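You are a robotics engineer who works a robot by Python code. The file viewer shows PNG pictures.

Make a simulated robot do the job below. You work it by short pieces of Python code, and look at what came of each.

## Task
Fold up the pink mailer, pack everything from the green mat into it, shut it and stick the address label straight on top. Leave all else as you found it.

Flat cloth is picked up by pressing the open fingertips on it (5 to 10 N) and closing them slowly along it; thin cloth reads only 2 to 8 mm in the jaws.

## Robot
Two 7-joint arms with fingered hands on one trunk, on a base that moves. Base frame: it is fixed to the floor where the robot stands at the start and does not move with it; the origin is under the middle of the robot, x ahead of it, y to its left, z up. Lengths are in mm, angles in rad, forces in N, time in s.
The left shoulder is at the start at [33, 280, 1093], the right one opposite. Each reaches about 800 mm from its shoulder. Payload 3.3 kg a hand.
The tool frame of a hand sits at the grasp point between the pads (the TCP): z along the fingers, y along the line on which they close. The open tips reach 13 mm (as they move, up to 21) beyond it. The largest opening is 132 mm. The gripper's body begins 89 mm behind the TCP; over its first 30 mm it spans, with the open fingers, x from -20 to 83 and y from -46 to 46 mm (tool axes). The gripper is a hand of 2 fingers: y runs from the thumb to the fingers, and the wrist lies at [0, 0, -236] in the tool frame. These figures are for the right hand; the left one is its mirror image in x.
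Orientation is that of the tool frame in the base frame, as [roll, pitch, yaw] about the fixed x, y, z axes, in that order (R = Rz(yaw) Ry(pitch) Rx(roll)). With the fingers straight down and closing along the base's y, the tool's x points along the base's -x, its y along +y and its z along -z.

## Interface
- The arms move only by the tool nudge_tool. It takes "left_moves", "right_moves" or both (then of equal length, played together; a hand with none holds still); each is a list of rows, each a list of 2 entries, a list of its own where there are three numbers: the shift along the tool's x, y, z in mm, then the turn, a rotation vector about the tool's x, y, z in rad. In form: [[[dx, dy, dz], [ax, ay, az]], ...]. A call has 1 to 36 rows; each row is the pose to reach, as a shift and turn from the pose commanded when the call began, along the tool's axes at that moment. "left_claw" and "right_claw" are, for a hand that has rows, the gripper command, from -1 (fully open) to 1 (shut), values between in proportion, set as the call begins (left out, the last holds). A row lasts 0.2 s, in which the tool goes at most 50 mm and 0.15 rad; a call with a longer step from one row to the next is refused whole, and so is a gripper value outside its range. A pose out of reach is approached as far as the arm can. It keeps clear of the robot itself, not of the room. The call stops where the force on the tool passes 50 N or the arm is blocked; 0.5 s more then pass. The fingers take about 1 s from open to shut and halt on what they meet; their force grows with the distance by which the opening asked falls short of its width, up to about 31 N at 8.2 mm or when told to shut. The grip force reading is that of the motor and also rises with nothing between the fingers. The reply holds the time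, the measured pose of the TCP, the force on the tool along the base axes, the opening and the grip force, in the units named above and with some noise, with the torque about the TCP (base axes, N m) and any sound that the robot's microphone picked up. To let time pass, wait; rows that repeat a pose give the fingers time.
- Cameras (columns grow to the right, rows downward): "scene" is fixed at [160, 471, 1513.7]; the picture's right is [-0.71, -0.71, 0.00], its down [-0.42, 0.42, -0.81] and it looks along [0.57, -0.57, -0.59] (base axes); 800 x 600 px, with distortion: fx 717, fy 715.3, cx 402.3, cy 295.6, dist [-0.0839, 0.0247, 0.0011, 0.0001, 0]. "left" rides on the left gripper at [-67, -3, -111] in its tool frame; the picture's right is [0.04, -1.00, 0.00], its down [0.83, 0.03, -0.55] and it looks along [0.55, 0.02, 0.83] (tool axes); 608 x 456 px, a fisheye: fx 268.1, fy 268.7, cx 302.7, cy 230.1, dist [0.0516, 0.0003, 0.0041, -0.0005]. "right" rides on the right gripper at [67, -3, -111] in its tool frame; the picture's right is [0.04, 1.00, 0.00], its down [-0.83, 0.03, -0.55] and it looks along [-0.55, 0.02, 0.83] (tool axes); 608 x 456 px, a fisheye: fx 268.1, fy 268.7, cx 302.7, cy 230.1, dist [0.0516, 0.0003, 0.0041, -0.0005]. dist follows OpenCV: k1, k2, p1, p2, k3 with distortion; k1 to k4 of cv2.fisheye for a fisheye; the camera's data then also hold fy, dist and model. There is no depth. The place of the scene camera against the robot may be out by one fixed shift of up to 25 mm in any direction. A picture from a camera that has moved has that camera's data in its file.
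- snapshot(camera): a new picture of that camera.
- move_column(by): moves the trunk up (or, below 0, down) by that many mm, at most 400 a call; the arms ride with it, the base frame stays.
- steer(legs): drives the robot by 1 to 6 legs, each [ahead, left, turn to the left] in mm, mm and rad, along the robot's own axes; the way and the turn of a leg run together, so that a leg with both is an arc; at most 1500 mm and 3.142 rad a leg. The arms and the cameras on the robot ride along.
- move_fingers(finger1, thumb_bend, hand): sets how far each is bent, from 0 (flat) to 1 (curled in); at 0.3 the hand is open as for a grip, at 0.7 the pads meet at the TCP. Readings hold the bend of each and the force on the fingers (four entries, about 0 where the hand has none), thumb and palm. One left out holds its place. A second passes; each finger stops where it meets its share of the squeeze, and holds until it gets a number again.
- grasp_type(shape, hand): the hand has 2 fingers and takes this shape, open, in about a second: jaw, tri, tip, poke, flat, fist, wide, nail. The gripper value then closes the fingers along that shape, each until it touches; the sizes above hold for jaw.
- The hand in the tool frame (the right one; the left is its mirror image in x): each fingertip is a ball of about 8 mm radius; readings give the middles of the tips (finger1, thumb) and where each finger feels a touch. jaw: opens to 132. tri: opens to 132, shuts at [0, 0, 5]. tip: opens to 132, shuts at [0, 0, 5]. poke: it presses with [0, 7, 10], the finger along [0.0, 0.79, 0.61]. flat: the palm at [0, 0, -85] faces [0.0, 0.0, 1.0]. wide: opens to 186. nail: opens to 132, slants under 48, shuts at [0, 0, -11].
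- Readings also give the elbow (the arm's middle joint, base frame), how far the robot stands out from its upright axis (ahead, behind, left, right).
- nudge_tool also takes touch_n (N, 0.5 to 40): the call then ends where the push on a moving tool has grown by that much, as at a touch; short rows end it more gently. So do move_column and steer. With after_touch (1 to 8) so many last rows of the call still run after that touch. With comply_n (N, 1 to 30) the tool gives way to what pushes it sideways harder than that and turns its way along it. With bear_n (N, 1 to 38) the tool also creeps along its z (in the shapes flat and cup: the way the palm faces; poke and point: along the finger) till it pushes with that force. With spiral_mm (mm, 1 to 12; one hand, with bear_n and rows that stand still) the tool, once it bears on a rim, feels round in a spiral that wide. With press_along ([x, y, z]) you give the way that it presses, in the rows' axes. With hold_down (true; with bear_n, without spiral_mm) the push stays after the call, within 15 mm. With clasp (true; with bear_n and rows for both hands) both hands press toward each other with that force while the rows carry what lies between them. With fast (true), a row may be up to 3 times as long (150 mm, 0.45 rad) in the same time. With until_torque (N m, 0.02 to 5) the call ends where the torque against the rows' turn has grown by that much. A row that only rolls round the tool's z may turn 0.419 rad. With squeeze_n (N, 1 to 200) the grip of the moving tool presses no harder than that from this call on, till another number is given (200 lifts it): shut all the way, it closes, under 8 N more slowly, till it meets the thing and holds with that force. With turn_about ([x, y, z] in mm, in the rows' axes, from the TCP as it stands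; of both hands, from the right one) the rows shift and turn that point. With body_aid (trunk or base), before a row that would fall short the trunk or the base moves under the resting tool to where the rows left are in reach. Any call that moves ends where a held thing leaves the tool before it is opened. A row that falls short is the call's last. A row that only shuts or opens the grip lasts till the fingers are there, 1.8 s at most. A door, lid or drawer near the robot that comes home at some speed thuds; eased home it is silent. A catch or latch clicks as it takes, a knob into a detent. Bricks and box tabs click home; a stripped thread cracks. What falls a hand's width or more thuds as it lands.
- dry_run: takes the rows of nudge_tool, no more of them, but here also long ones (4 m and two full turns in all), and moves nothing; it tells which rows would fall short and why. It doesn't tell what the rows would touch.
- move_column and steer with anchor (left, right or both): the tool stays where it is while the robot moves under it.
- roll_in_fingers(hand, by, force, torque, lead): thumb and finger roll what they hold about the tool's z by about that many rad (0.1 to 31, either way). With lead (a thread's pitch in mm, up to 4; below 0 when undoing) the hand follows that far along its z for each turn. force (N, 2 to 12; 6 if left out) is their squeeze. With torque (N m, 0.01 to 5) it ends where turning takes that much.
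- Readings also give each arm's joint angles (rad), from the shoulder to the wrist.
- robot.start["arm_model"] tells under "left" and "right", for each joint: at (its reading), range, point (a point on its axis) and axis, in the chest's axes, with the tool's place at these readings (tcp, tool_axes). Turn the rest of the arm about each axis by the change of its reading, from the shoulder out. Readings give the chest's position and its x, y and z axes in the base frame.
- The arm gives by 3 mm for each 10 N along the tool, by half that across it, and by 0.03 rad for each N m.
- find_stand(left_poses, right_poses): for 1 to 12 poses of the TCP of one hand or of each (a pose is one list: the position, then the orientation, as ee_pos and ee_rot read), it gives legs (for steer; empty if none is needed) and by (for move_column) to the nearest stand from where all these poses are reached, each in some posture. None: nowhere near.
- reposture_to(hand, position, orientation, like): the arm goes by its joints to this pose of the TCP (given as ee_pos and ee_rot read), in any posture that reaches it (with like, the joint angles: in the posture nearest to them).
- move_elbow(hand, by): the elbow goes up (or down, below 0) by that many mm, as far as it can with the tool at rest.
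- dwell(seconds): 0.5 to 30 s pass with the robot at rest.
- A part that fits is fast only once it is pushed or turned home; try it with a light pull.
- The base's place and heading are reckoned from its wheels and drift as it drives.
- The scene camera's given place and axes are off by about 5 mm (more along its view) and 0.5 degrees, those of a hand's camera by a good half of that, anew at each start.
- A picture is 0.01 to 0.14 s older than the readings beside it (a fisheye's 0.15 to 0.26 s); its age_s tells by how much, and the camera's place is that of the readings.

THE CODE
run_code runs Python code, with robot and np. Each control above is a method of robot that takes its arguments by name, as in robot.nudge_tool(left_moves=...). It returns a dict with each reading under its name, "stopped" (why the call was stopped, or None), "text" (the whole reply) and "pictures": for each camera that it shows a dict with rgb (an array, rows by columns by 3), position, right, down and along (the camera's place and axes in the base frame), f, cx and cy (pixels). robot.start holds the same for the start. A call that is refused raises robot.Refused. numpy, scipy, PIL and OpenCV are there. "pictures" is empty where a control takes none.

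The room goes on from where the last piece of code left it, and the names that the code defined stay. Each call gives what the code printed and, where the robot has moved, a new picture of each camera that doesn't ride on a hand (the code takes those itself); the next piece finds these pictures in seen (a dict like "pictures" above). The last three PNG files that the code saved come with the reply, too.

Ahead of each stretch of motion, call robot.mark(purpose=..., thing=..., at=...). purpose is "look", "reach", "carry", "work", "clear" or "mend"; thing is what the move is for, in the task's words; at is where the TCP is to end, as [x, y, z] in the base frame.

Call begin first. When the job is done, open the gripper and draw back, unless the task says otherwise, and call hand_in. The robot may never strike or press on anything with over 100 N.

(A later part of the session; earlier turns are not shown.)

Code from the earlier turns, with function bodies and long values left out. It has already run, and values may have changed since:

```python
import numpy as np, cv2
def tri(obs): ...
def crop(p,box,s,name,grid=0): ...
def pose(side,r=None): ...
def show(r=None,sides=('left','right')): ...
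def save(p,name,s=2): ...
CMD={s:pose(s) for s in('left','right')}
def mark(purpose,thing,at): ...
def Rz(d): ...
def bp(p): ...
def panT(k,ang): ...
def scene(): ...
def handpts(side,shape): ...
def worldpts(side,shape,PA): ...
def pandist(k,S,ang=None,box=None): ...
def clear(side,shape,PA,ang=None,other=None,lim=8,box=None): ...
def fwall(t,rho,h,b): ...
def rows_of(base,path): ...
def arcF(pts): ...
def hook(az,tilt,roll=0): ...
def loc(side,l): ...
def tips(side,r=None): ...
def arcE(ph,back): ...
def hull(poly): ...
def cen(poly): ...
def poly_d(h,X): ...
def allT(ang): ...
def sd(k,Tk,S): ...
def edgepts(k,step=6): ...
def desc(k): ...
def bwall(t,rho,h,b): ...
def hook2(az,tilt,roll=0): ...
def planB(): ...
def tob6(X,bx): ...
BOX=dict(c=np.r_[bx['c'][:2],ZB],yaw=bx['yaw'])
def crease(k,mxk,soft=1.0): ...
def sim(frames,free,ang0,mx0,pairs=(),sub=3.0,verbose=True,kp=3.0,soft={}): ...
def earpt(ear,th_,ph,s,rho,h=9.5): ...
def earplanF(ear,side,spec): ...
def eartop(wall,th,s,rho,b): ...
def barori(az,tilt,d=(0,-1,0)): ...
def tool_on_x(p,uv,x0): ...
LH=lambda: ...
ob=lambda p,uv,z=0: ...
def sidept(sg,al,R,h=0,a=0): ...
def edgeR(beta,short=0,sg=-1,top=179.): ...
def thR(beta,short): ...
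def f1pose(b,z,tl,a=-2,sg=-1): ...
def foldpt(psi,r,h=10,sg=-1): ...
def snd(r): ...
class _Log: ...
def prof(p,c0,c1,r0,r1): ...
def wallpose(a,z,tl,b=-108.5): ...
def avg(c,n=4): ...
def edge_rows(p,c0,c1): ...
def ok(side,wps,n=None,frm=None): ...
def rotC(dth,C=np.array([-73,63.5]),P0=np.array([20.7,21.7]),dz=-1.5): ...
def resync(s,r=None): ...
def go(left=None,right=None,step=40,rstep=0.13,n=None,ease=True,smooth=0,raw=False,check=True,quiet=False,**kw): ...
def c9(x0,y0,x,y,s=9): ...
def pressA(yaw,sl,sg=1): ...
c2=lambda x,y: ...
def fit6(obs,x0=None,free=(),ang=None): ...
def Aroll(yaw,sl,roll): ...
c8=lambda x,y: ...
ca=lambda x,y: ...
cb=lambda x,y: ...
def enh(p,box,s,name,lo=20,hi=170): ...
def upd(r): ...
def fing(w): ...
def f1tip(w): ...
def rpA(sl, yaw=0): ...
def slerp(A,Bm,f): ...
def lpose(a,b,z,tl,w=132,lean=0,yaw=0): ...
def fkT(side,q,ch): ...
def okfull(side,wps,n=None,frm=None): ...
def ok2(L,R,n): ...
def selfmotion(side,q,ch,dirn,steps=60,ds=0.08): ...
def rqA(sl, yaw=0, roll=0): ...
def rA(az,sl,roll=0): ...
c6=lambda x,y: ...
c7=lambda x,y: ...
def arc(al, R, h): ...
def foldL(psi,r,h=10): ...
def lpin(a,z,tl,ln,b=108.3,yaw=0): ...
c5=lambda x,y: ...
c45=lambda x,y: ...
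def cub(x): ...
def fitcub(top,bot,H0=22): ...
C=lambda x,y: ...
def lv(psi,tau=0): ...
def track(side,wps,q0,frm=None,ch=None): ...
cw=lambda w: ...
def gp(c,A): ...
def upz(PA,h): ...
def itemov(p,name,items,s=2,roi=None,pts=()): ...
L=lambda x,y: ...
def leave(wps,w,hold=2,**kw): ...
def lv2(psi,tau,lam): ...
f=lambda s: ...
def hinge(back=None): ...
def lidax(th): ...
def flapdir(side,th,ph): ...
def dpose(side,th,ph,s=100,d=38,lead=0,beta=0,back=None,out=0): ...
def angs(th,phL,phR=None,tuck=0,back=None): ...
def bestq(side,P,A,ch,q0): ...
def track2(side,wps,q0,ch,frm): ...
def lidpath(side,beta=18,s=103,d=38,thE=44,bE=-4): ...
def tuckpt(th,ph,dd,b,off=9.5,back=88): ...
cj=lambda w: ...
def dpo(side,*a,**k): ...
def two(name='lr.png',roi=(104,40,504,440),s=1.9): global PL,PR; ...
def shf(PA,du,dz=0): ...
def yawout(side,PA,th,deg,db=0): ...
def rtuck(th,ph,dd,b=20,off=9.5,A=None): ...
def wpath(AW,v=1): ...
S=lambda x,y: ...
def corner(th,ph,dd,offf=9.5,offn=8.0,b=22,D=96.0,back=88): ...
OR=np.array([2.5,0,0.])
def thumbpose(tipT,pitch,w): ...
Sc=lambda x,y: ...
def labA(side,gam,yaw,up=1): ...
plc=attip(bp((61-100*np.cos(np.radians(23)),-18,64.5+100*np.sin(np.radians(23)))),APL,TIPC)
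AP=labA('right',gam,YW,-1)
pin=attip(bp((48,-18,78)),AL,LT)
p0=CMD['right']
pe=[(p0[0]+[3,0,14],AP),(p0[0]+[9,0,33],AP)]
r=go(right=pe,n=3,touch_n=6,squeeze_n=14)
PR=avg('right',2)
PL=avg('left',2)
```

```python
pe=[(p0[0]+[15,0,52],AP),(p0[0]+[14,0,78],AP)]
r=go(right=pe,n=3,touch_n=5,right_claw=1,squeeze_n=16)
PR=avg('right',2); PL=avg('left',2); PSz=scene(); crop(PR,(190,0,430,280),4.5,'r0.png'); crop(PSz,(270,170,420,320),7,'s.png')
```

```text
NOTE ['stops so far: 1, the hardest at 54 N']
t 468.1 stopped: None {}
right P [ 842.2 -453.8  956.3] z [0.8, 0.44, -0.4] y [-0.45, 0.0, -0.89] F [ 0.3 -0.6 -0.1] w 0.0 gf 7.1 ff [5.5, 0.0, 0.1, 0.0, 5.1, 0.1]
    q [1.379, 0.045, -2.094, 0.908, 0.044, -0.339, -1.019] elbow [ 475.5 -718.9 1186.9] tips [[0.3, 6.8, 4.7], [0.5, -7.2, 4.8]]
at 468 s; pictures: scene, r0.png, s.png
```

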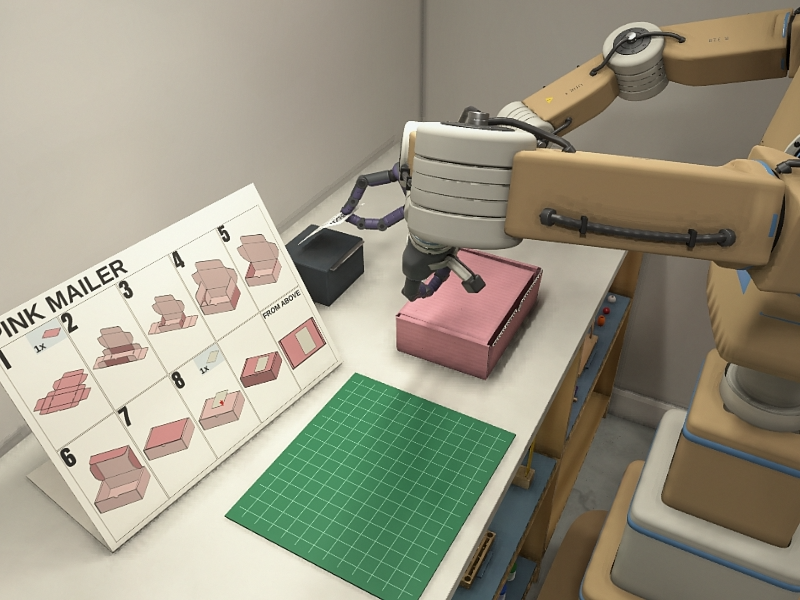

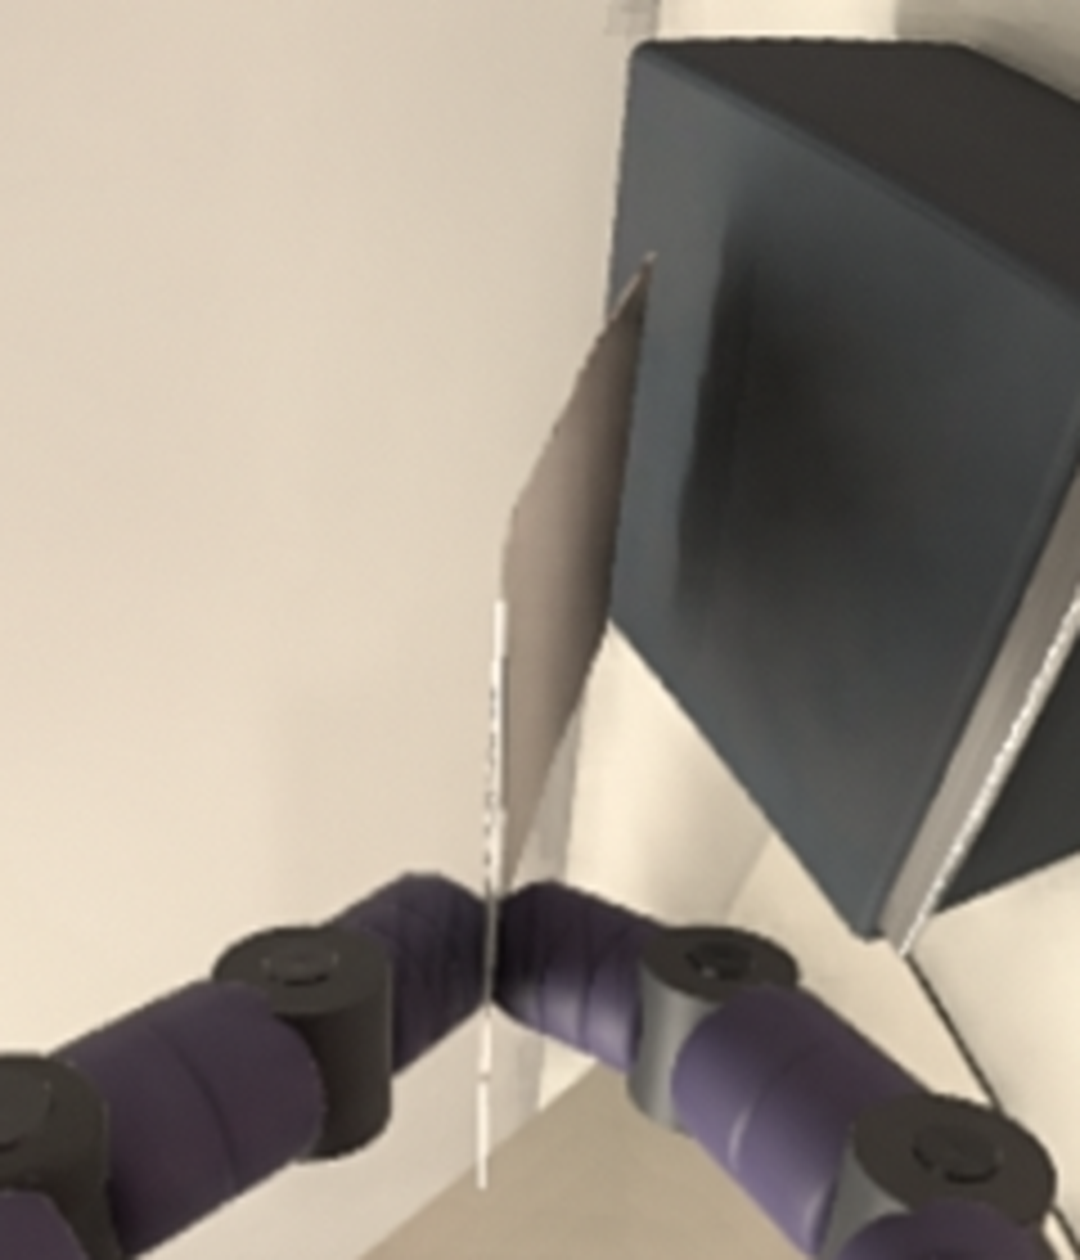

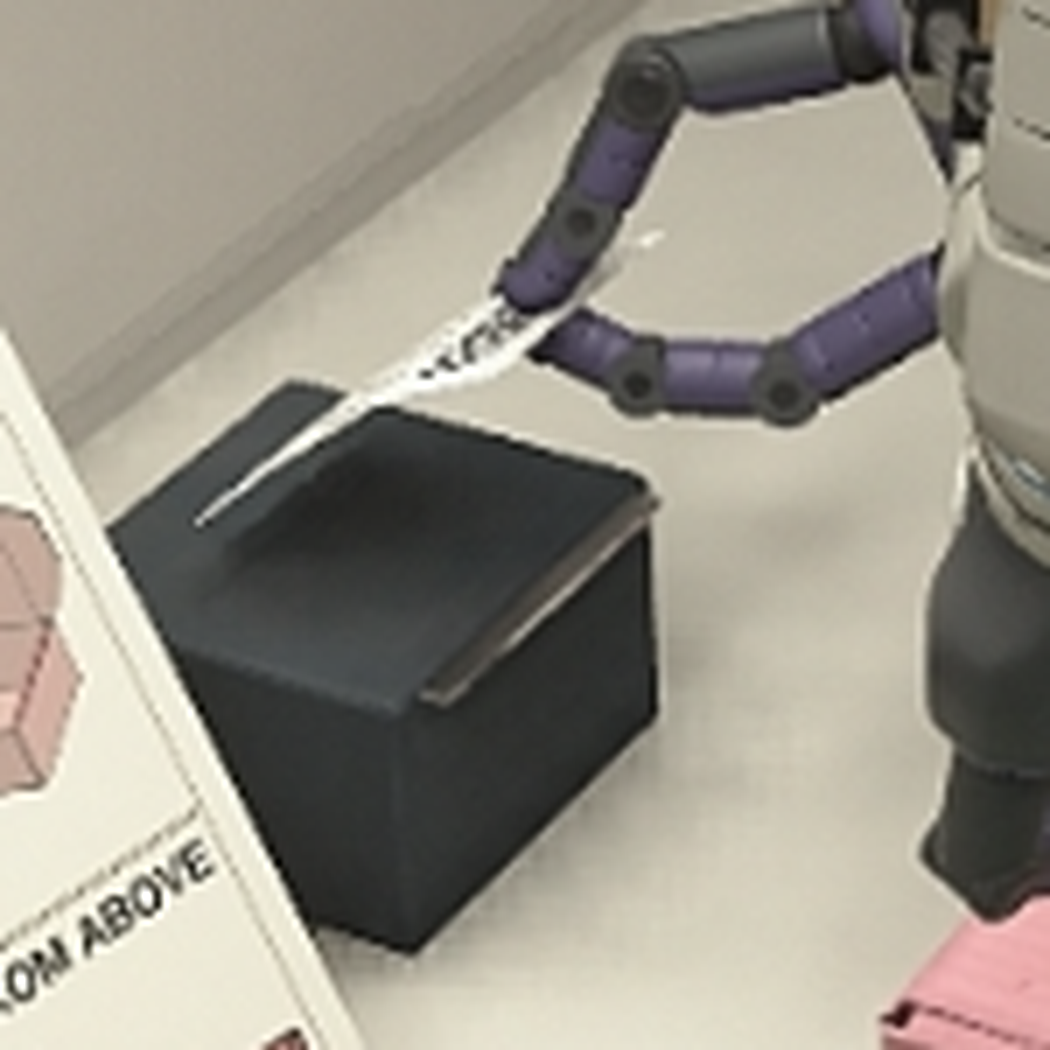

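```python
print(BOX, OR)
show()
```

```text
{'c': array([ 623.1, -460.5,  802.8]), 'yaw': np.float64(0.4871600568599561)} [2.5 0.  0. ]
t 468.1 stopped: None {}
left P [ 643.  -340.6  943. ] z [0.22, -0.42, -0.88] y [-0.35, -0.88, 0.33] F [ 0.1  0.6 -0.5] w 0.0 gf 31.3 ff [0.0, 0.1, 0.0, 0.0, 0.0, 0.1]
    q [1.707, 0.494, -1.974, 1.67, -0.723, 0.017, 0.883] elbow [ 467.4  -57.2 1280.8] tips [[-0.2, 7.6, 5.6], [0.2, -3.5, 4.1]]
right P [ 842.2 -453.8  956.3] z [0.8, 0.44, -0.4] y [-0.45, 0.0, -0.89] F [ 0.3 -0.6 -0.1] w 0.0 gf 7.1 ff [5.5, 0.0, 0.1, 0.0, 5.1, 0.1]
    q [1.379, 0.045, -2.094, 0.908, 0.044, -0.339, -1.019] elbow [ 475.5 -718.9 1186.9] tips [[0.3, 6.8, 4.7], [0.5, -7.2, 4.8]]
at 468 s; pictures: none, as the robot has not moved
```

```python
print(bp((100,0,0))-BOX['c'])
ps=avg('scene',3); pl=avg('left',3); pr=avg('right',3)
save(ps,'s.png',2); save(pl,'l.png',2.5); save(pr,'r.png',2.5)
```

```text
[100.    0.9   0. ]
at 468 s; pictures: s.png, l.png, r.png
```

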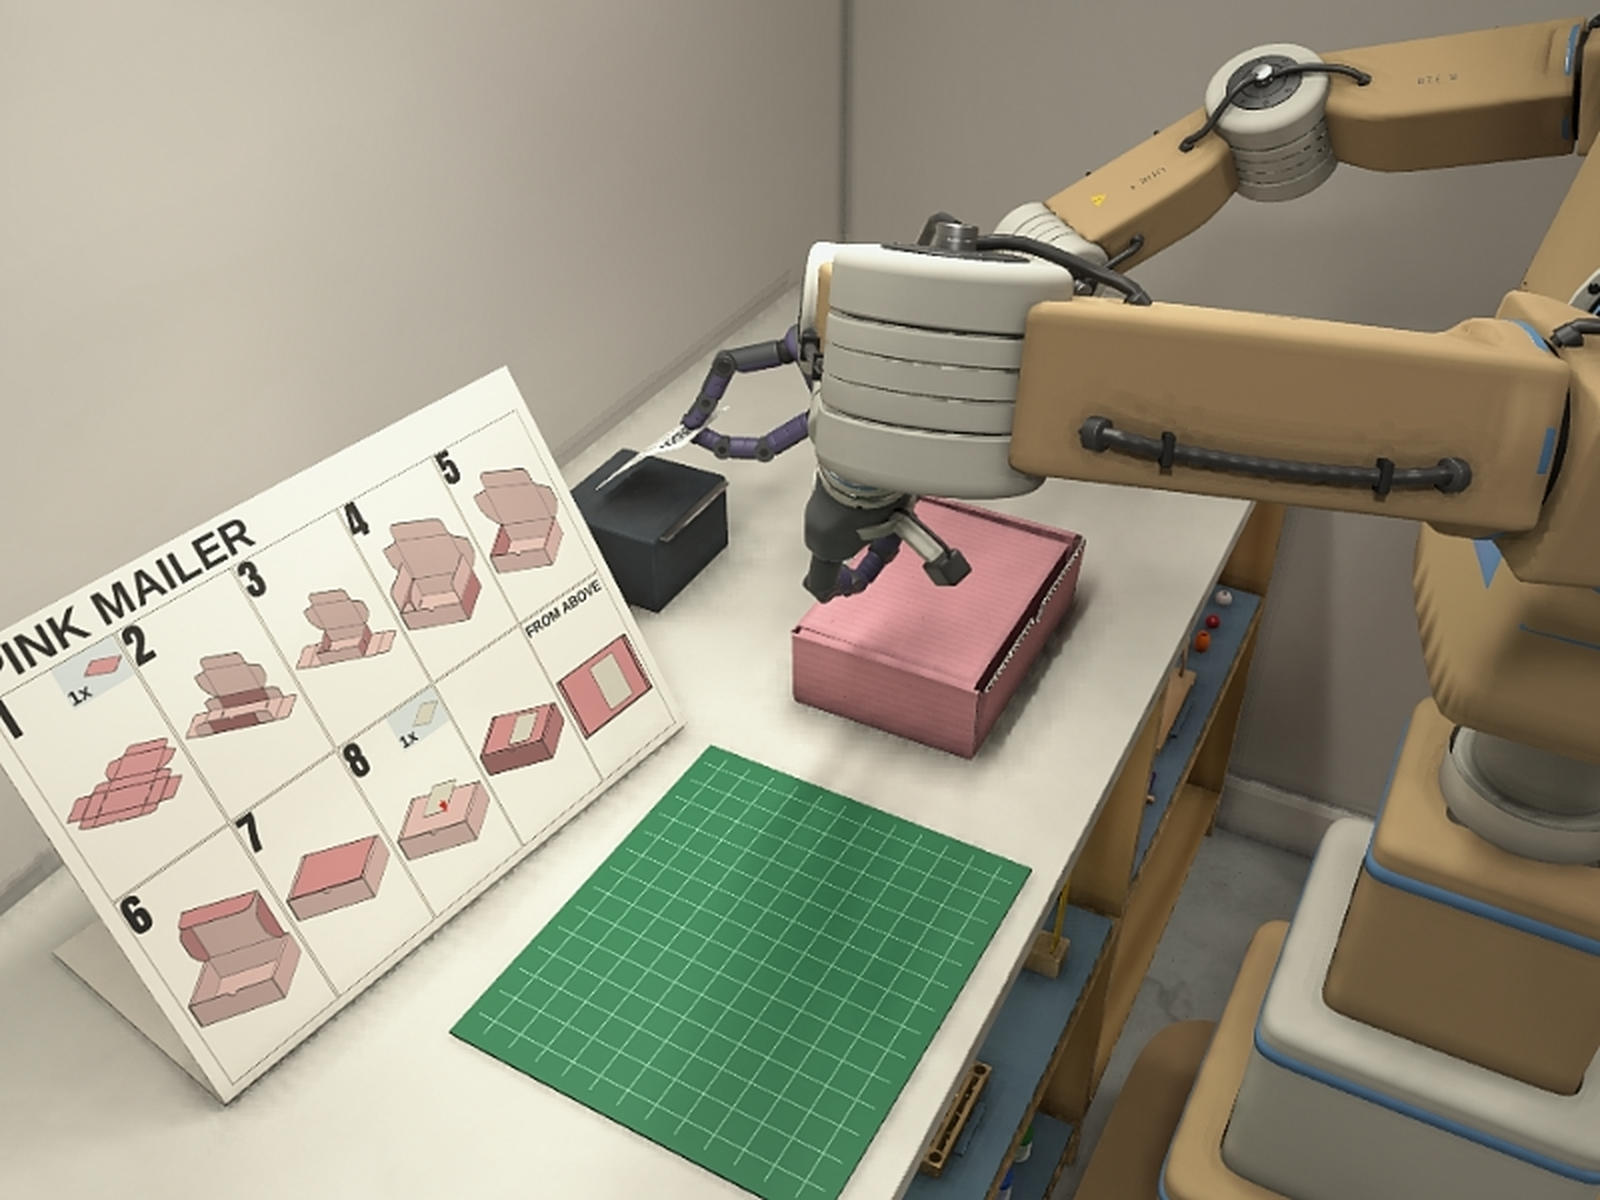

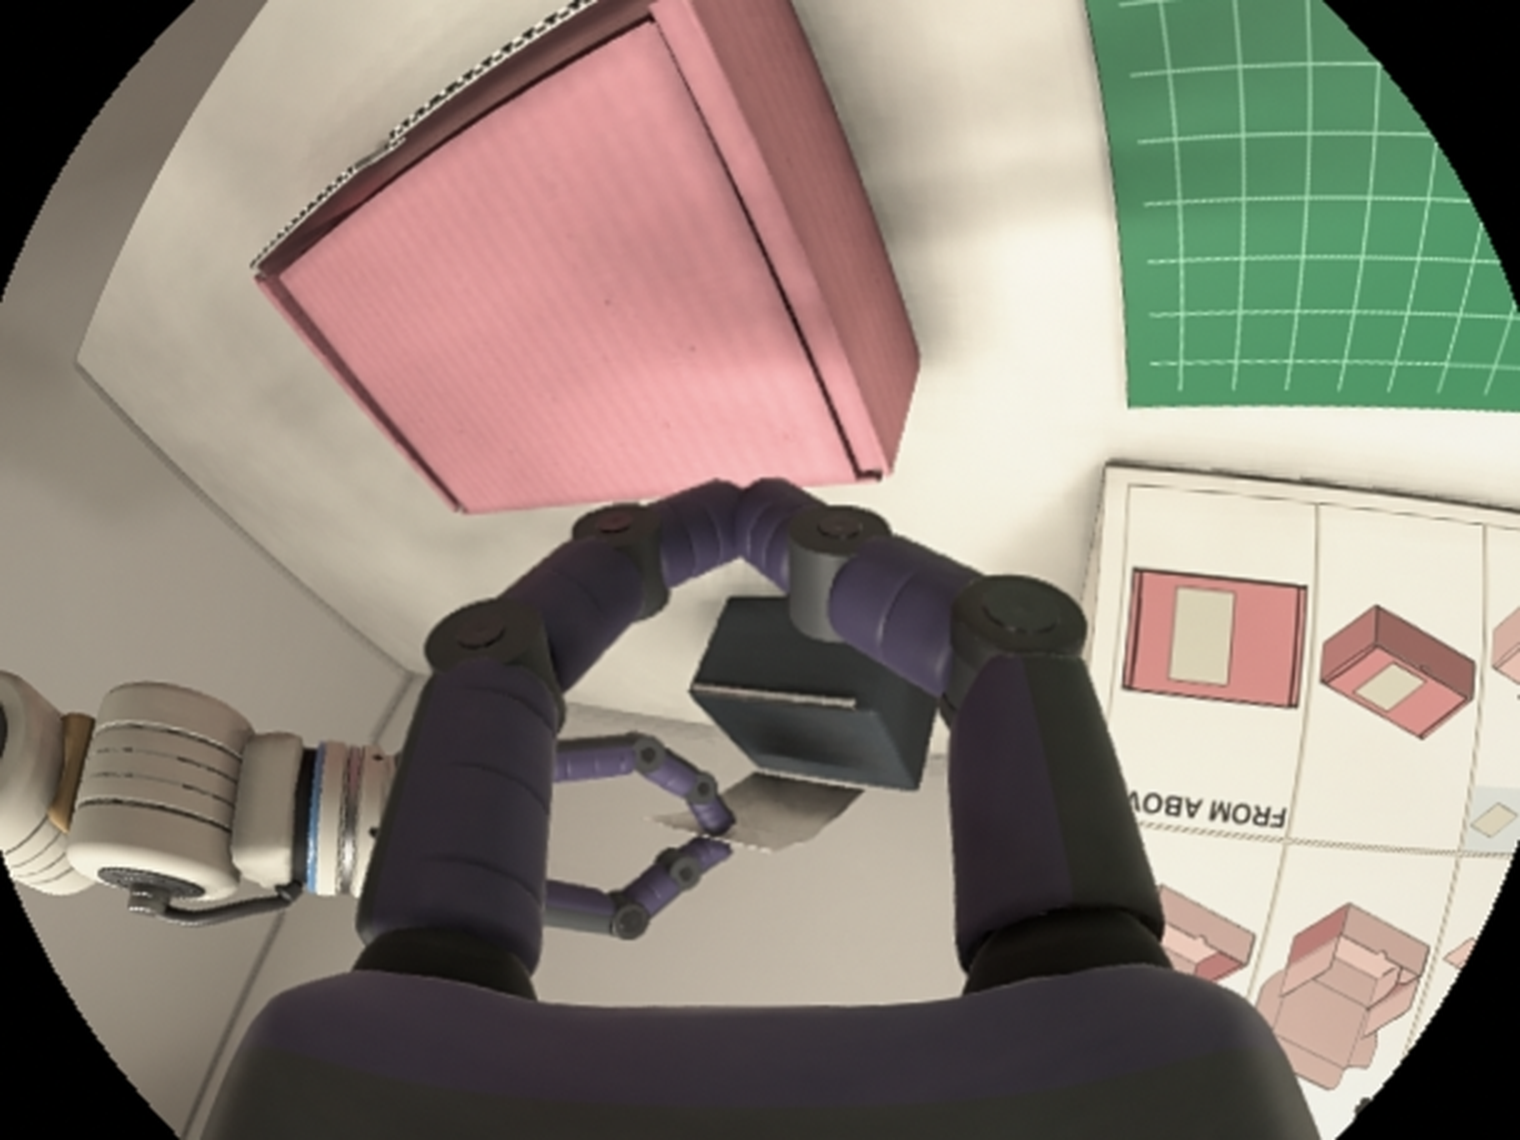

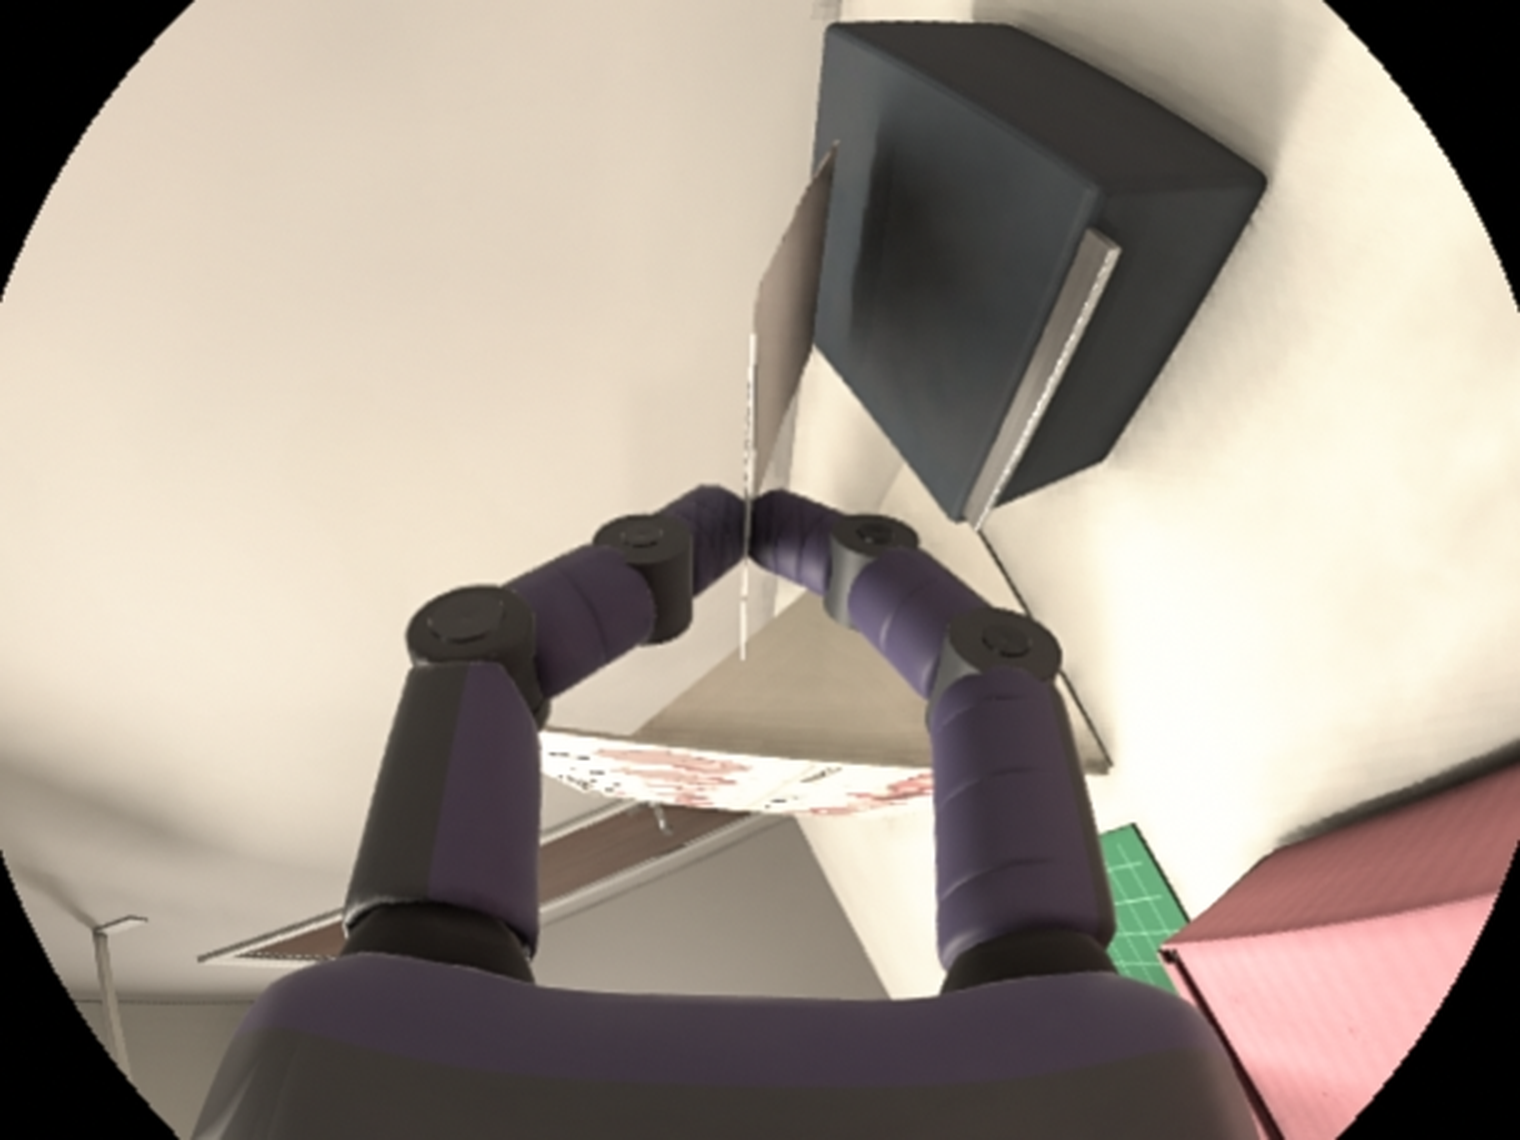

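```python
crop(ps,(280,185,400,265),10,'a.png')
crop(pl,(240,285,370,360),10,'b.png')
crop(pr,(270,40,370,280),5,'c.png')
```

```text
at 468 s; pictures: a.png, b.png, c.png
```

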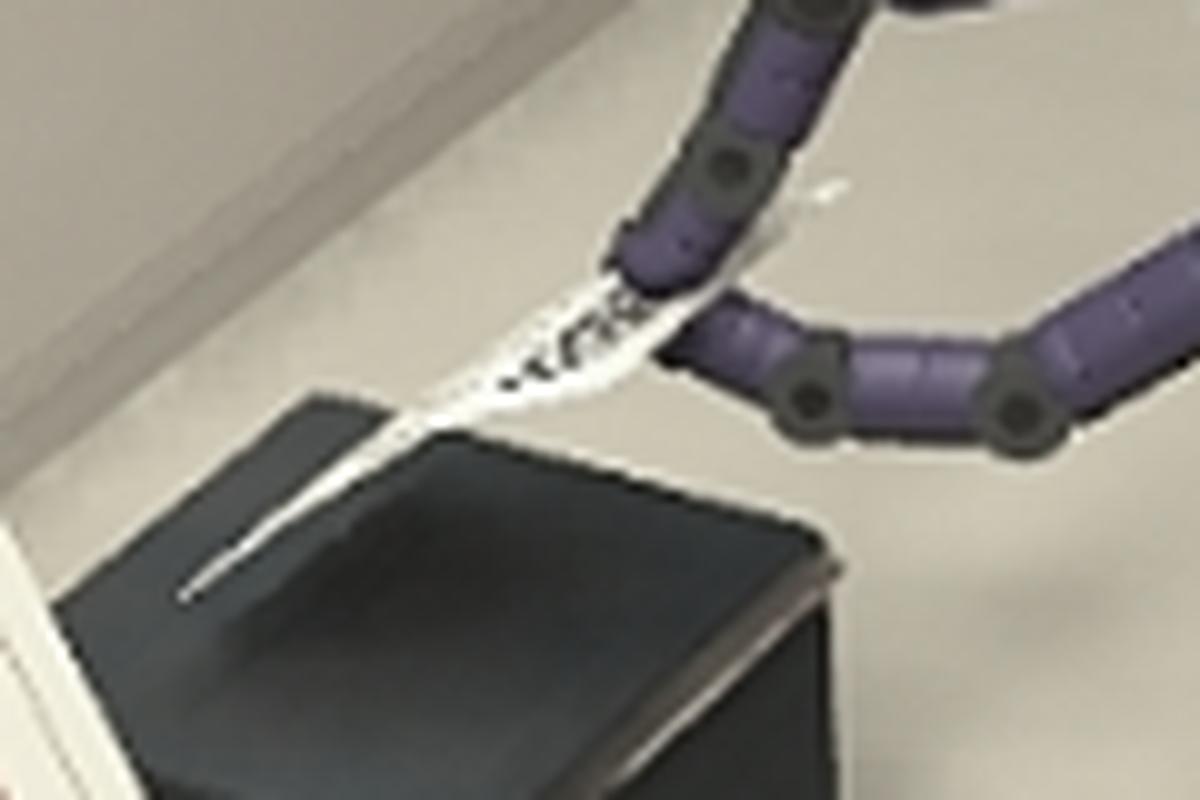

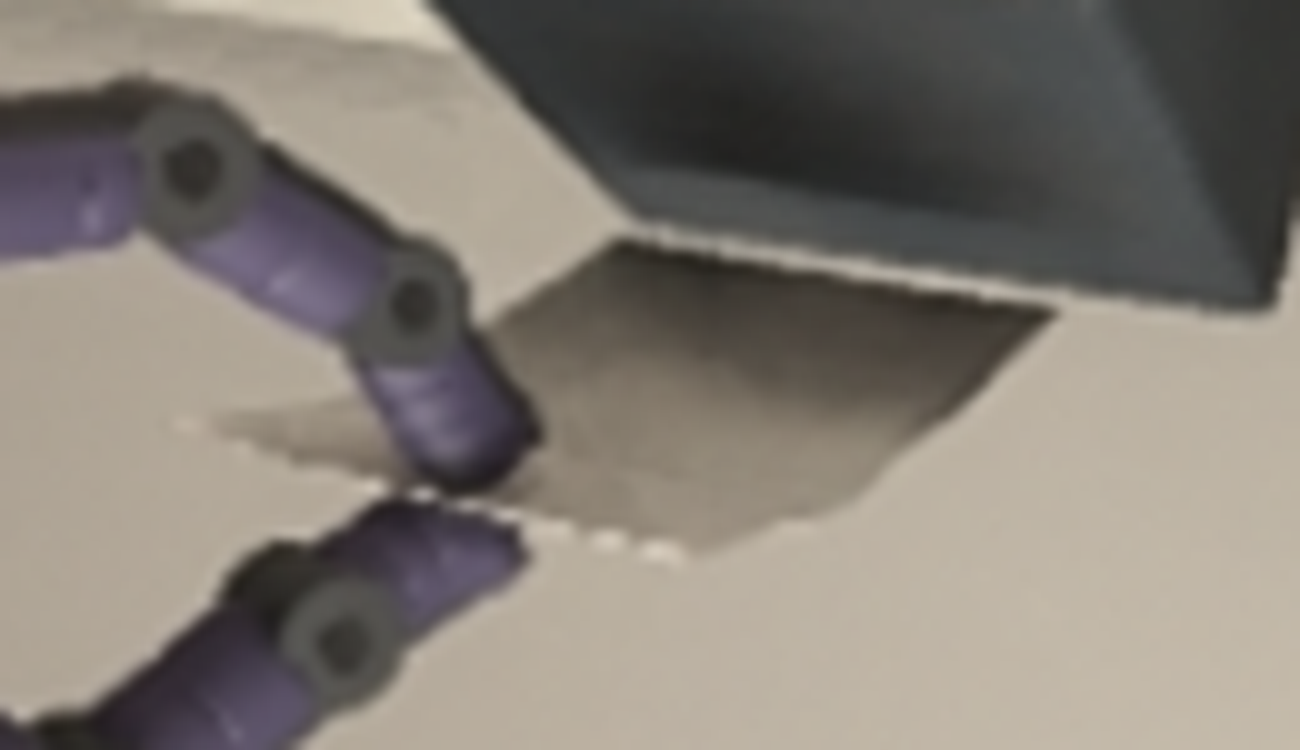

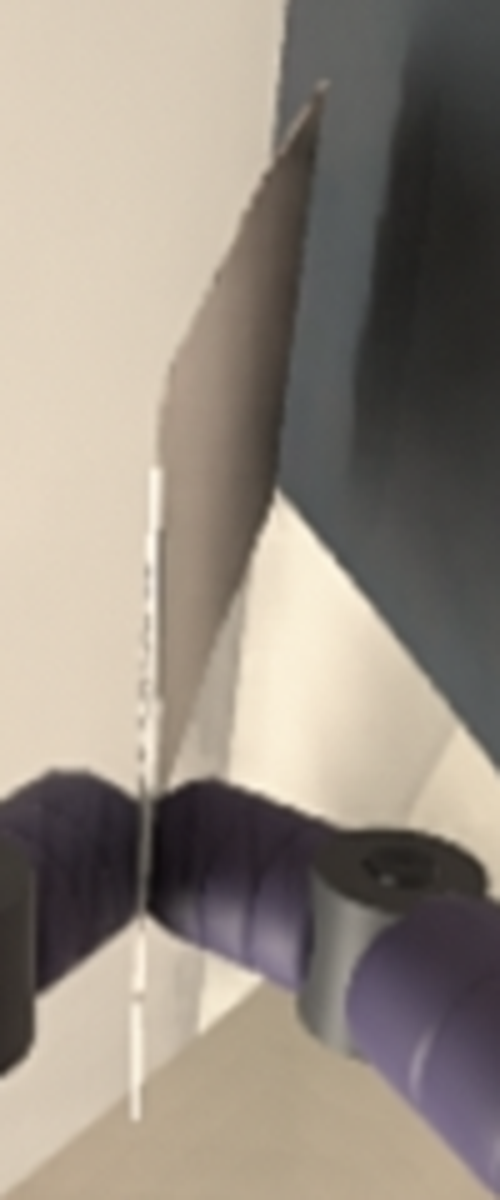

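```python
S_=lambda x,y:c9(280,185,x,y,10); L_=lambda x,y:c9(240,285,x,y,10); R_=lambda x,y:c9(270,40,x,y,5)
FR=tri([(pl,L_(620,238)),(pr,R_(326,82))]); FL=tri([(ps,S_(178,602)),(pl,L_(1060,312)),(pr,R_(277,505))])
NR=tri([(ps,S_(848,184)),(pl,L_(170,422)),(pr,R_(157,466))]); NL=tri([(ps,S_(610,385)),(pl,L_(690,558)),(pr,R_(135,1120))])
P,A=pose('right')
for n,X in zip(('FR','FL','NR','NL'),(FR,FL,NR,NL)): print(n,X, 'rel',X[0]-P,'loc',A.T@(X[0]-P))
print(tri([(ps,S_(178,602)),(pl,L_(1060,312))]))
print(plc, pin)
```

```text
FR (array([ 925.6, -488.2,  890. ]), [0.1, 0.1]) rel [ 83.4 -34.4 -66.3] loc [77.  21.3 78.5]
FL (array([ 923.5, -413.9,  890.8]), [1.6, 1.8, 1.1]) rel [ 81.3  39.9 -65.5] loc [  9.3  21.7 109.3]
NR (array([ 844.7, -499.9,  952.6]), [4.7, 3.8, 2.3]) rel [  2.5 -46.1  -3.7] loc [ 43.1   2.  -16.8]
NL (array([ 834.1, -414.5,  957.8]), [1.6, 1.3, 0.7]) rel [-8.1 39.3  1.5] loc [-38.7   2.4  10.2]
(array([ 920.8, -411.7,  892.9]), [1.2, 1.2])
(array([ 588.1, -481. ,  908.1]), array([[ 0.4, -0.4,  0.8],
       [-0.9, -0. ,  0.4],
       [-0.2, -0.9, -0.4]])) (array([ 667.5, -483.2,  887.4]), array([[ 0.9, -0.3,  0.2],
       [-0.2, -0.9, -0.4],
       [ 0.3,  0.3, -0.9]]))
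at 468 s; pictures: none, as the robot has not moved
```

```python
APL=Rz(-0.8)@labA('right',23,26,-1)
hov=(bp((-28,-18,0))*[1,1,0]+OR+[0,0,942],APL)
print(hov[0])
print(clear('right',fing(0),hov,lim=15))
resync('right')
mark('carry','address label',hov[0])
r=go(right=[(np.array([720,-468,958.]),slerp(CMD['right'][1],APL,0.5) if False else Rz(-0.4)@labA('right',25,26,-1)),hov],step=32,smooth=2)
robot.dwell(seconds=0.5) if False else None
ps=avg('scene',3); pl=avg('left',3); pr=avg('right',3)
crop(ps,(380,200,580,380),7,'s.png'); save(pl,'l.png',2.5); save(pr,'r.png',2.5)
```

```text
[ 597.7 -478.7  942. ]
{}
NOTE ['stops so far: 1, the hardest at 54 N']
t 470.6 stopped: None {}
right P [ 596.2 -480.4  942.5] z [0.83, 0.43, -0.36] y [-0.4, -0.0, -0.92] F [-0.5 -0.5 -0.8] w 0.0 gf 7.1 ff [10.9, 0.0, 0.0, 0.0, 8.7, 0.0]
    q [1.08, 0.293, -2.286, 1.967, 1.311, -1.014, -2.29] elbow [ 431.1 -791.8 1106.6] tips [[0.3, 6.8, 4.7], [0.4, -5.7, 4.3]]
at 471 s; pictures: scene, s.png, l.png, r.png
```

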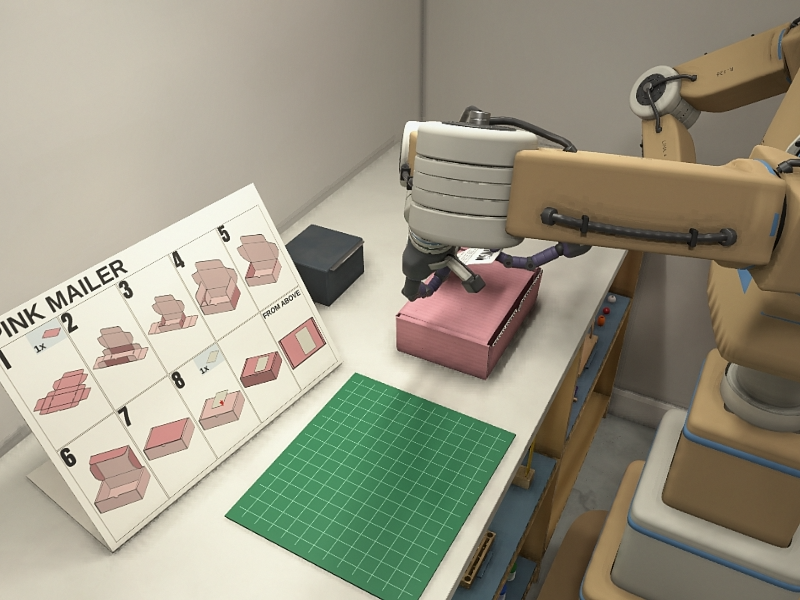

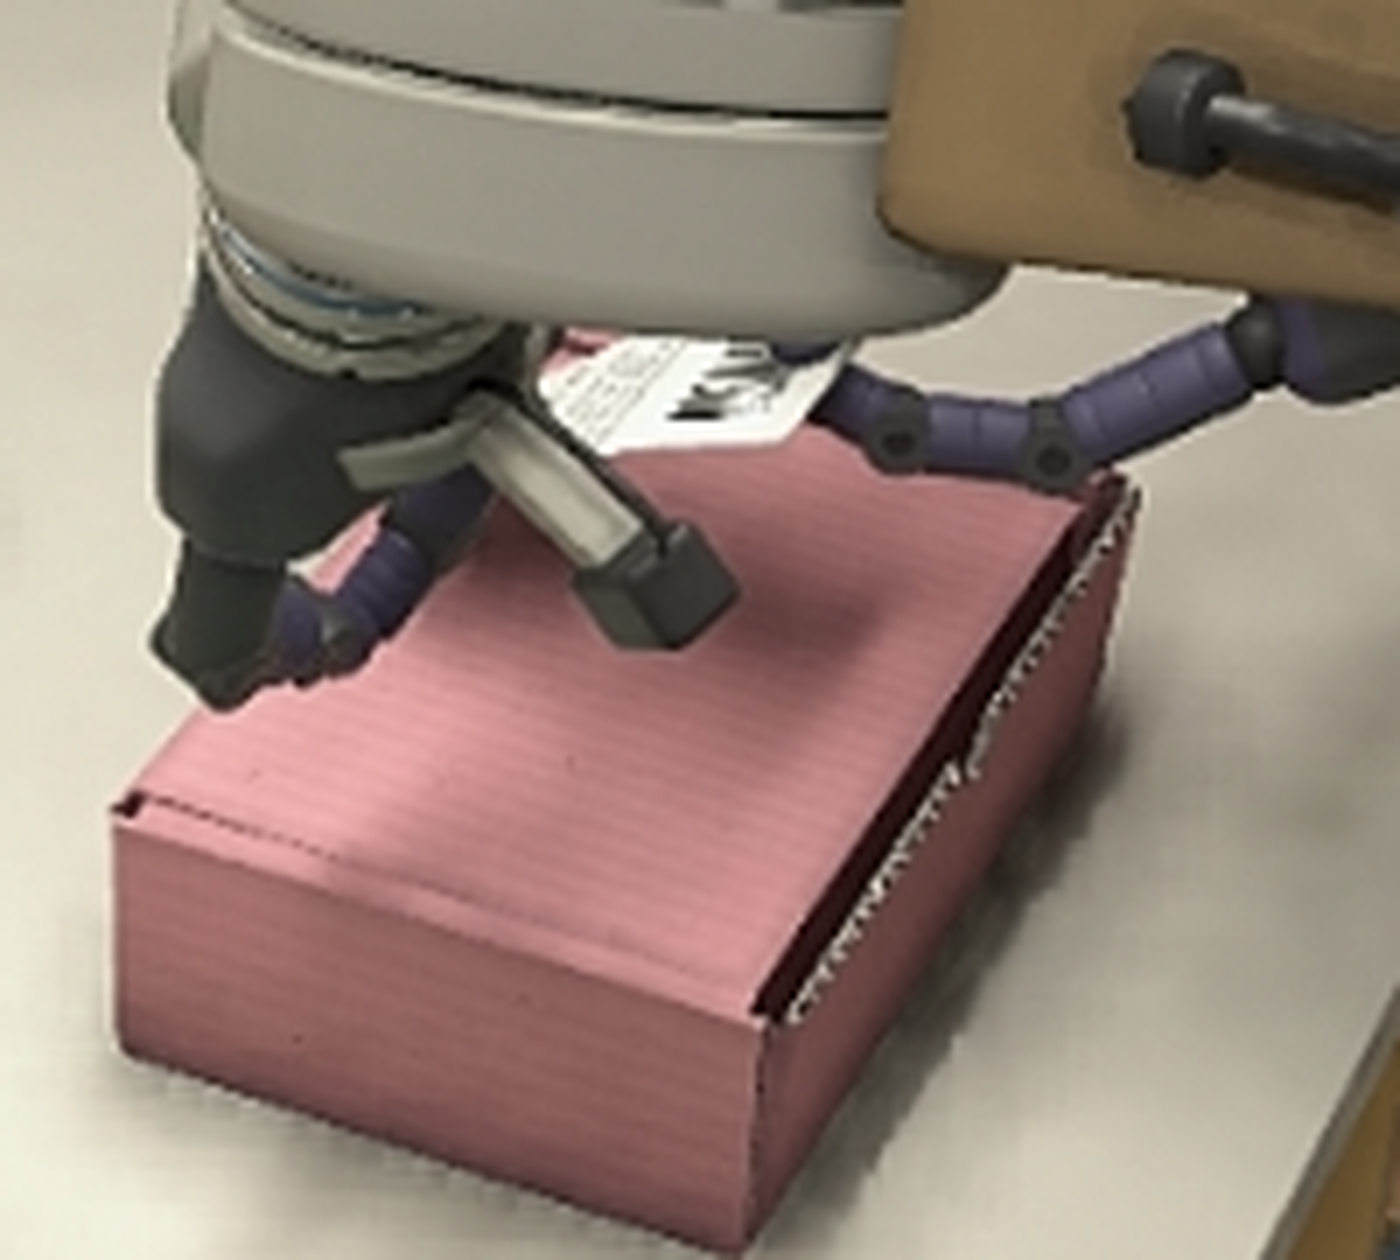

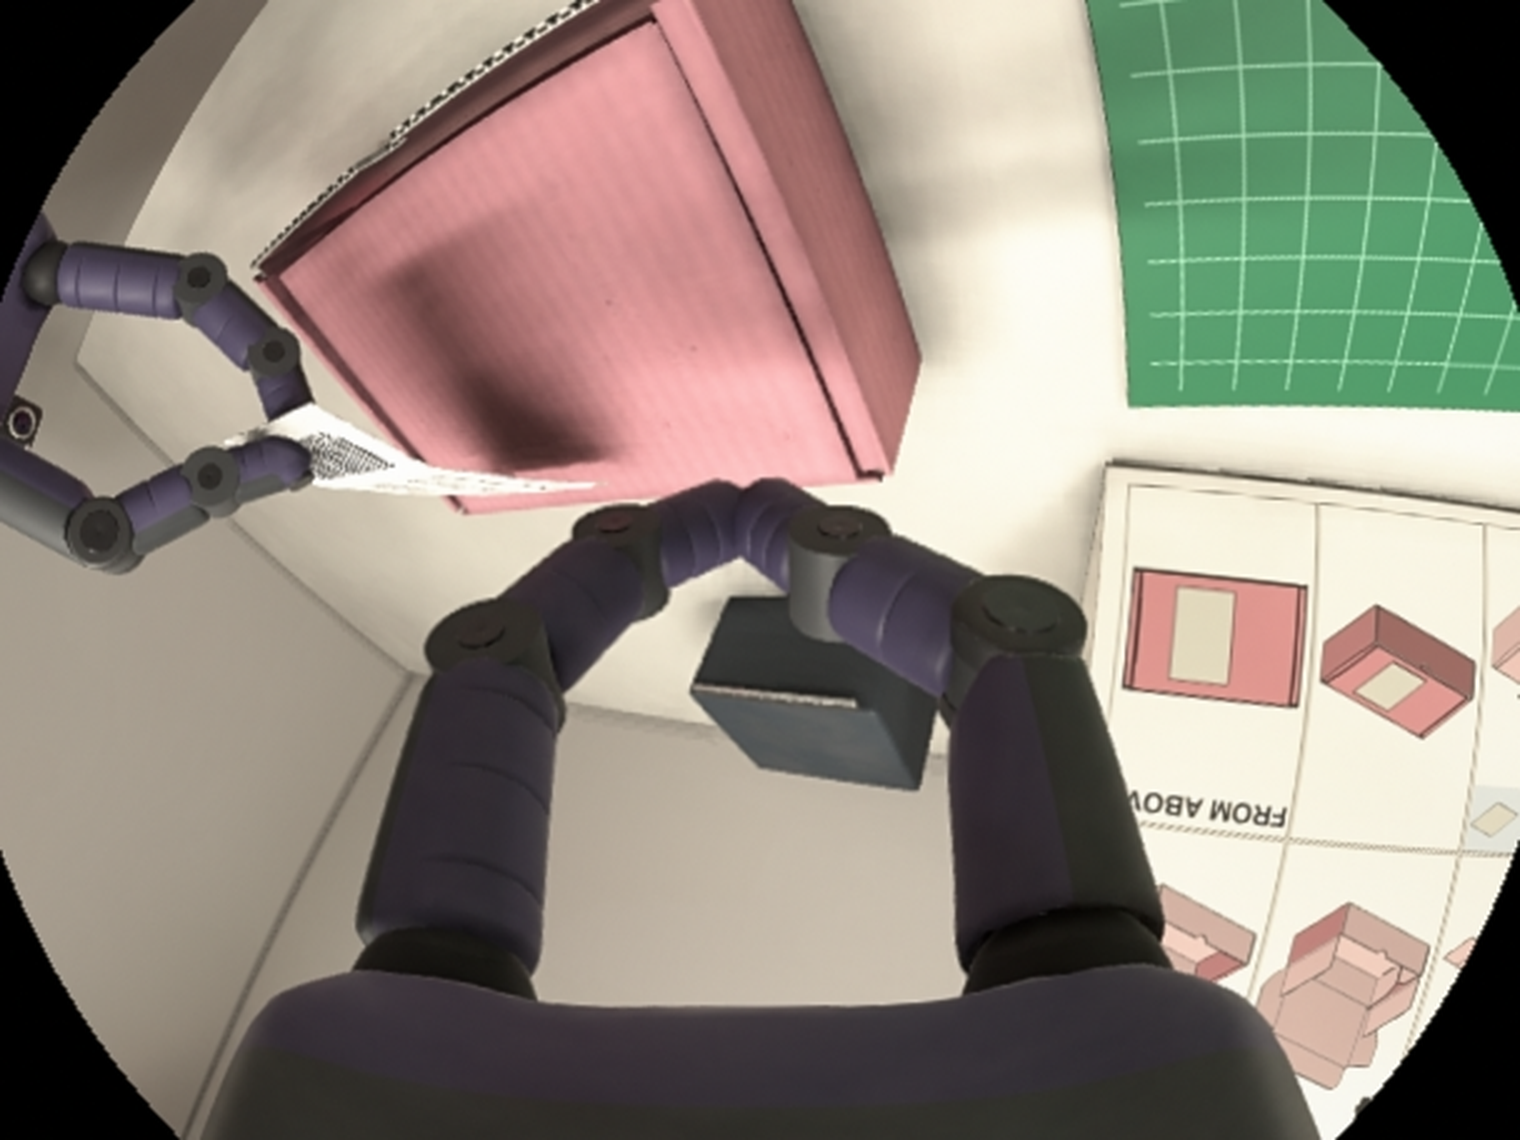

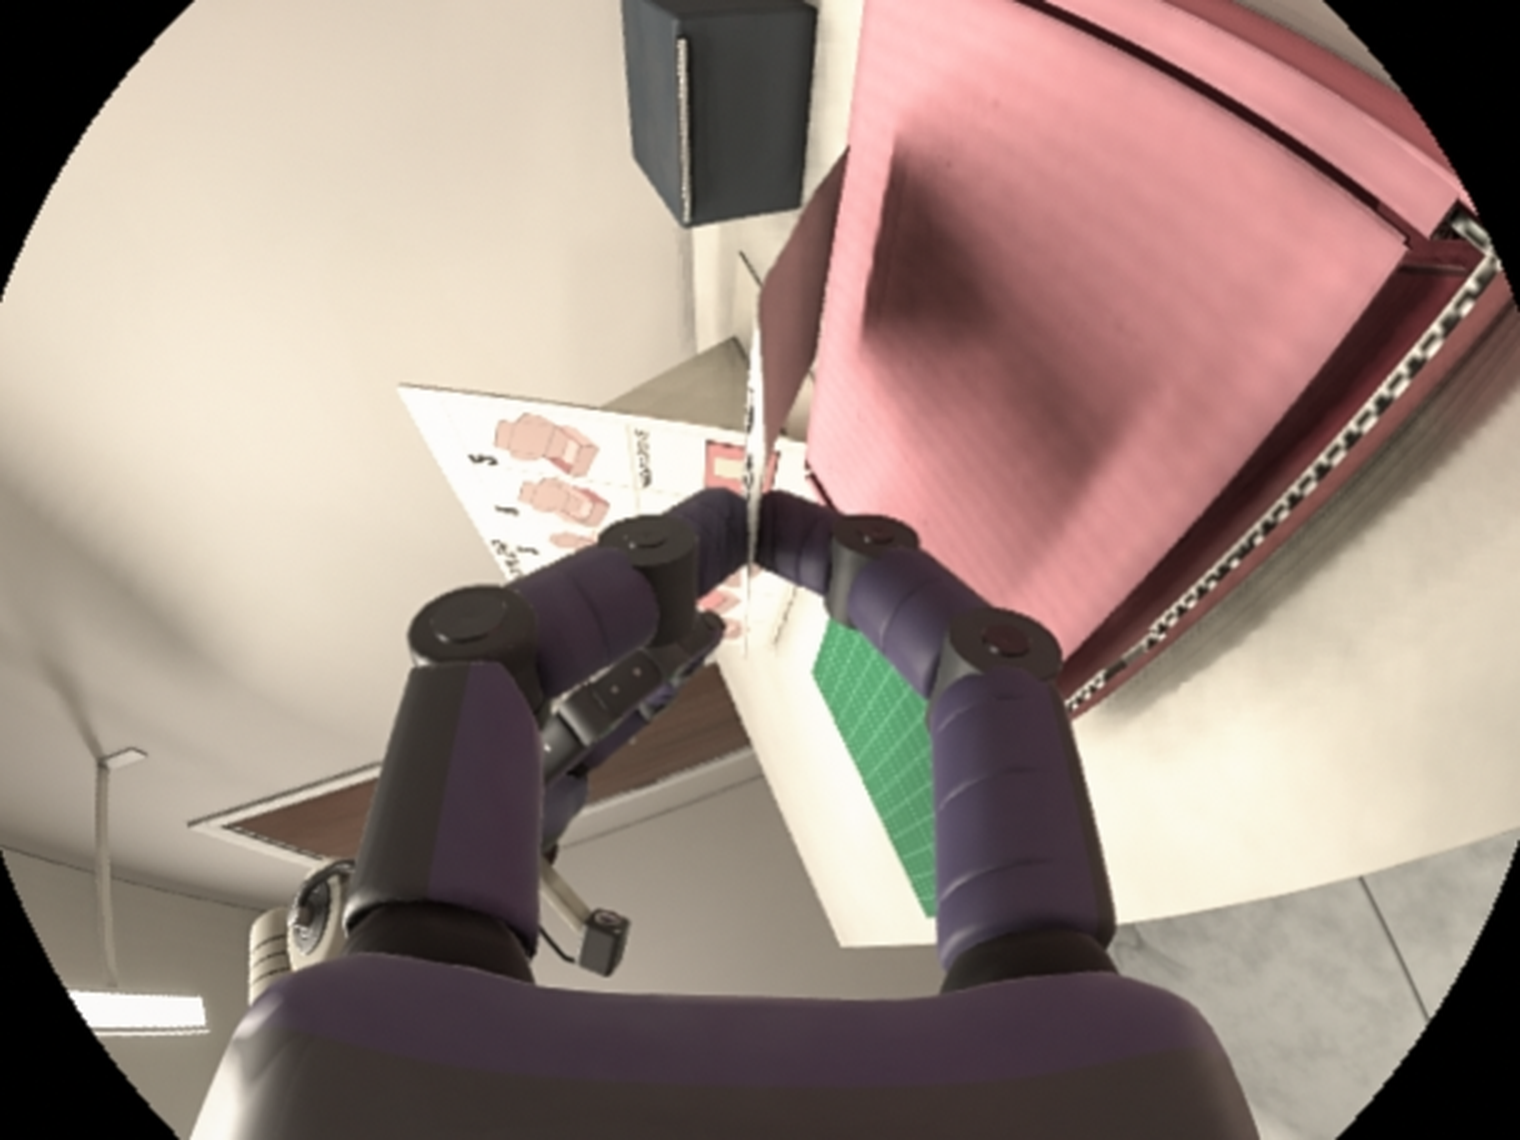

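```python
crop(pl,(80,145,260,215),8,'b.png')
crop(pr,(280,0,380,280),5,'c.png')
```

```text
at 471 s; pictures: b.png, c.png
```

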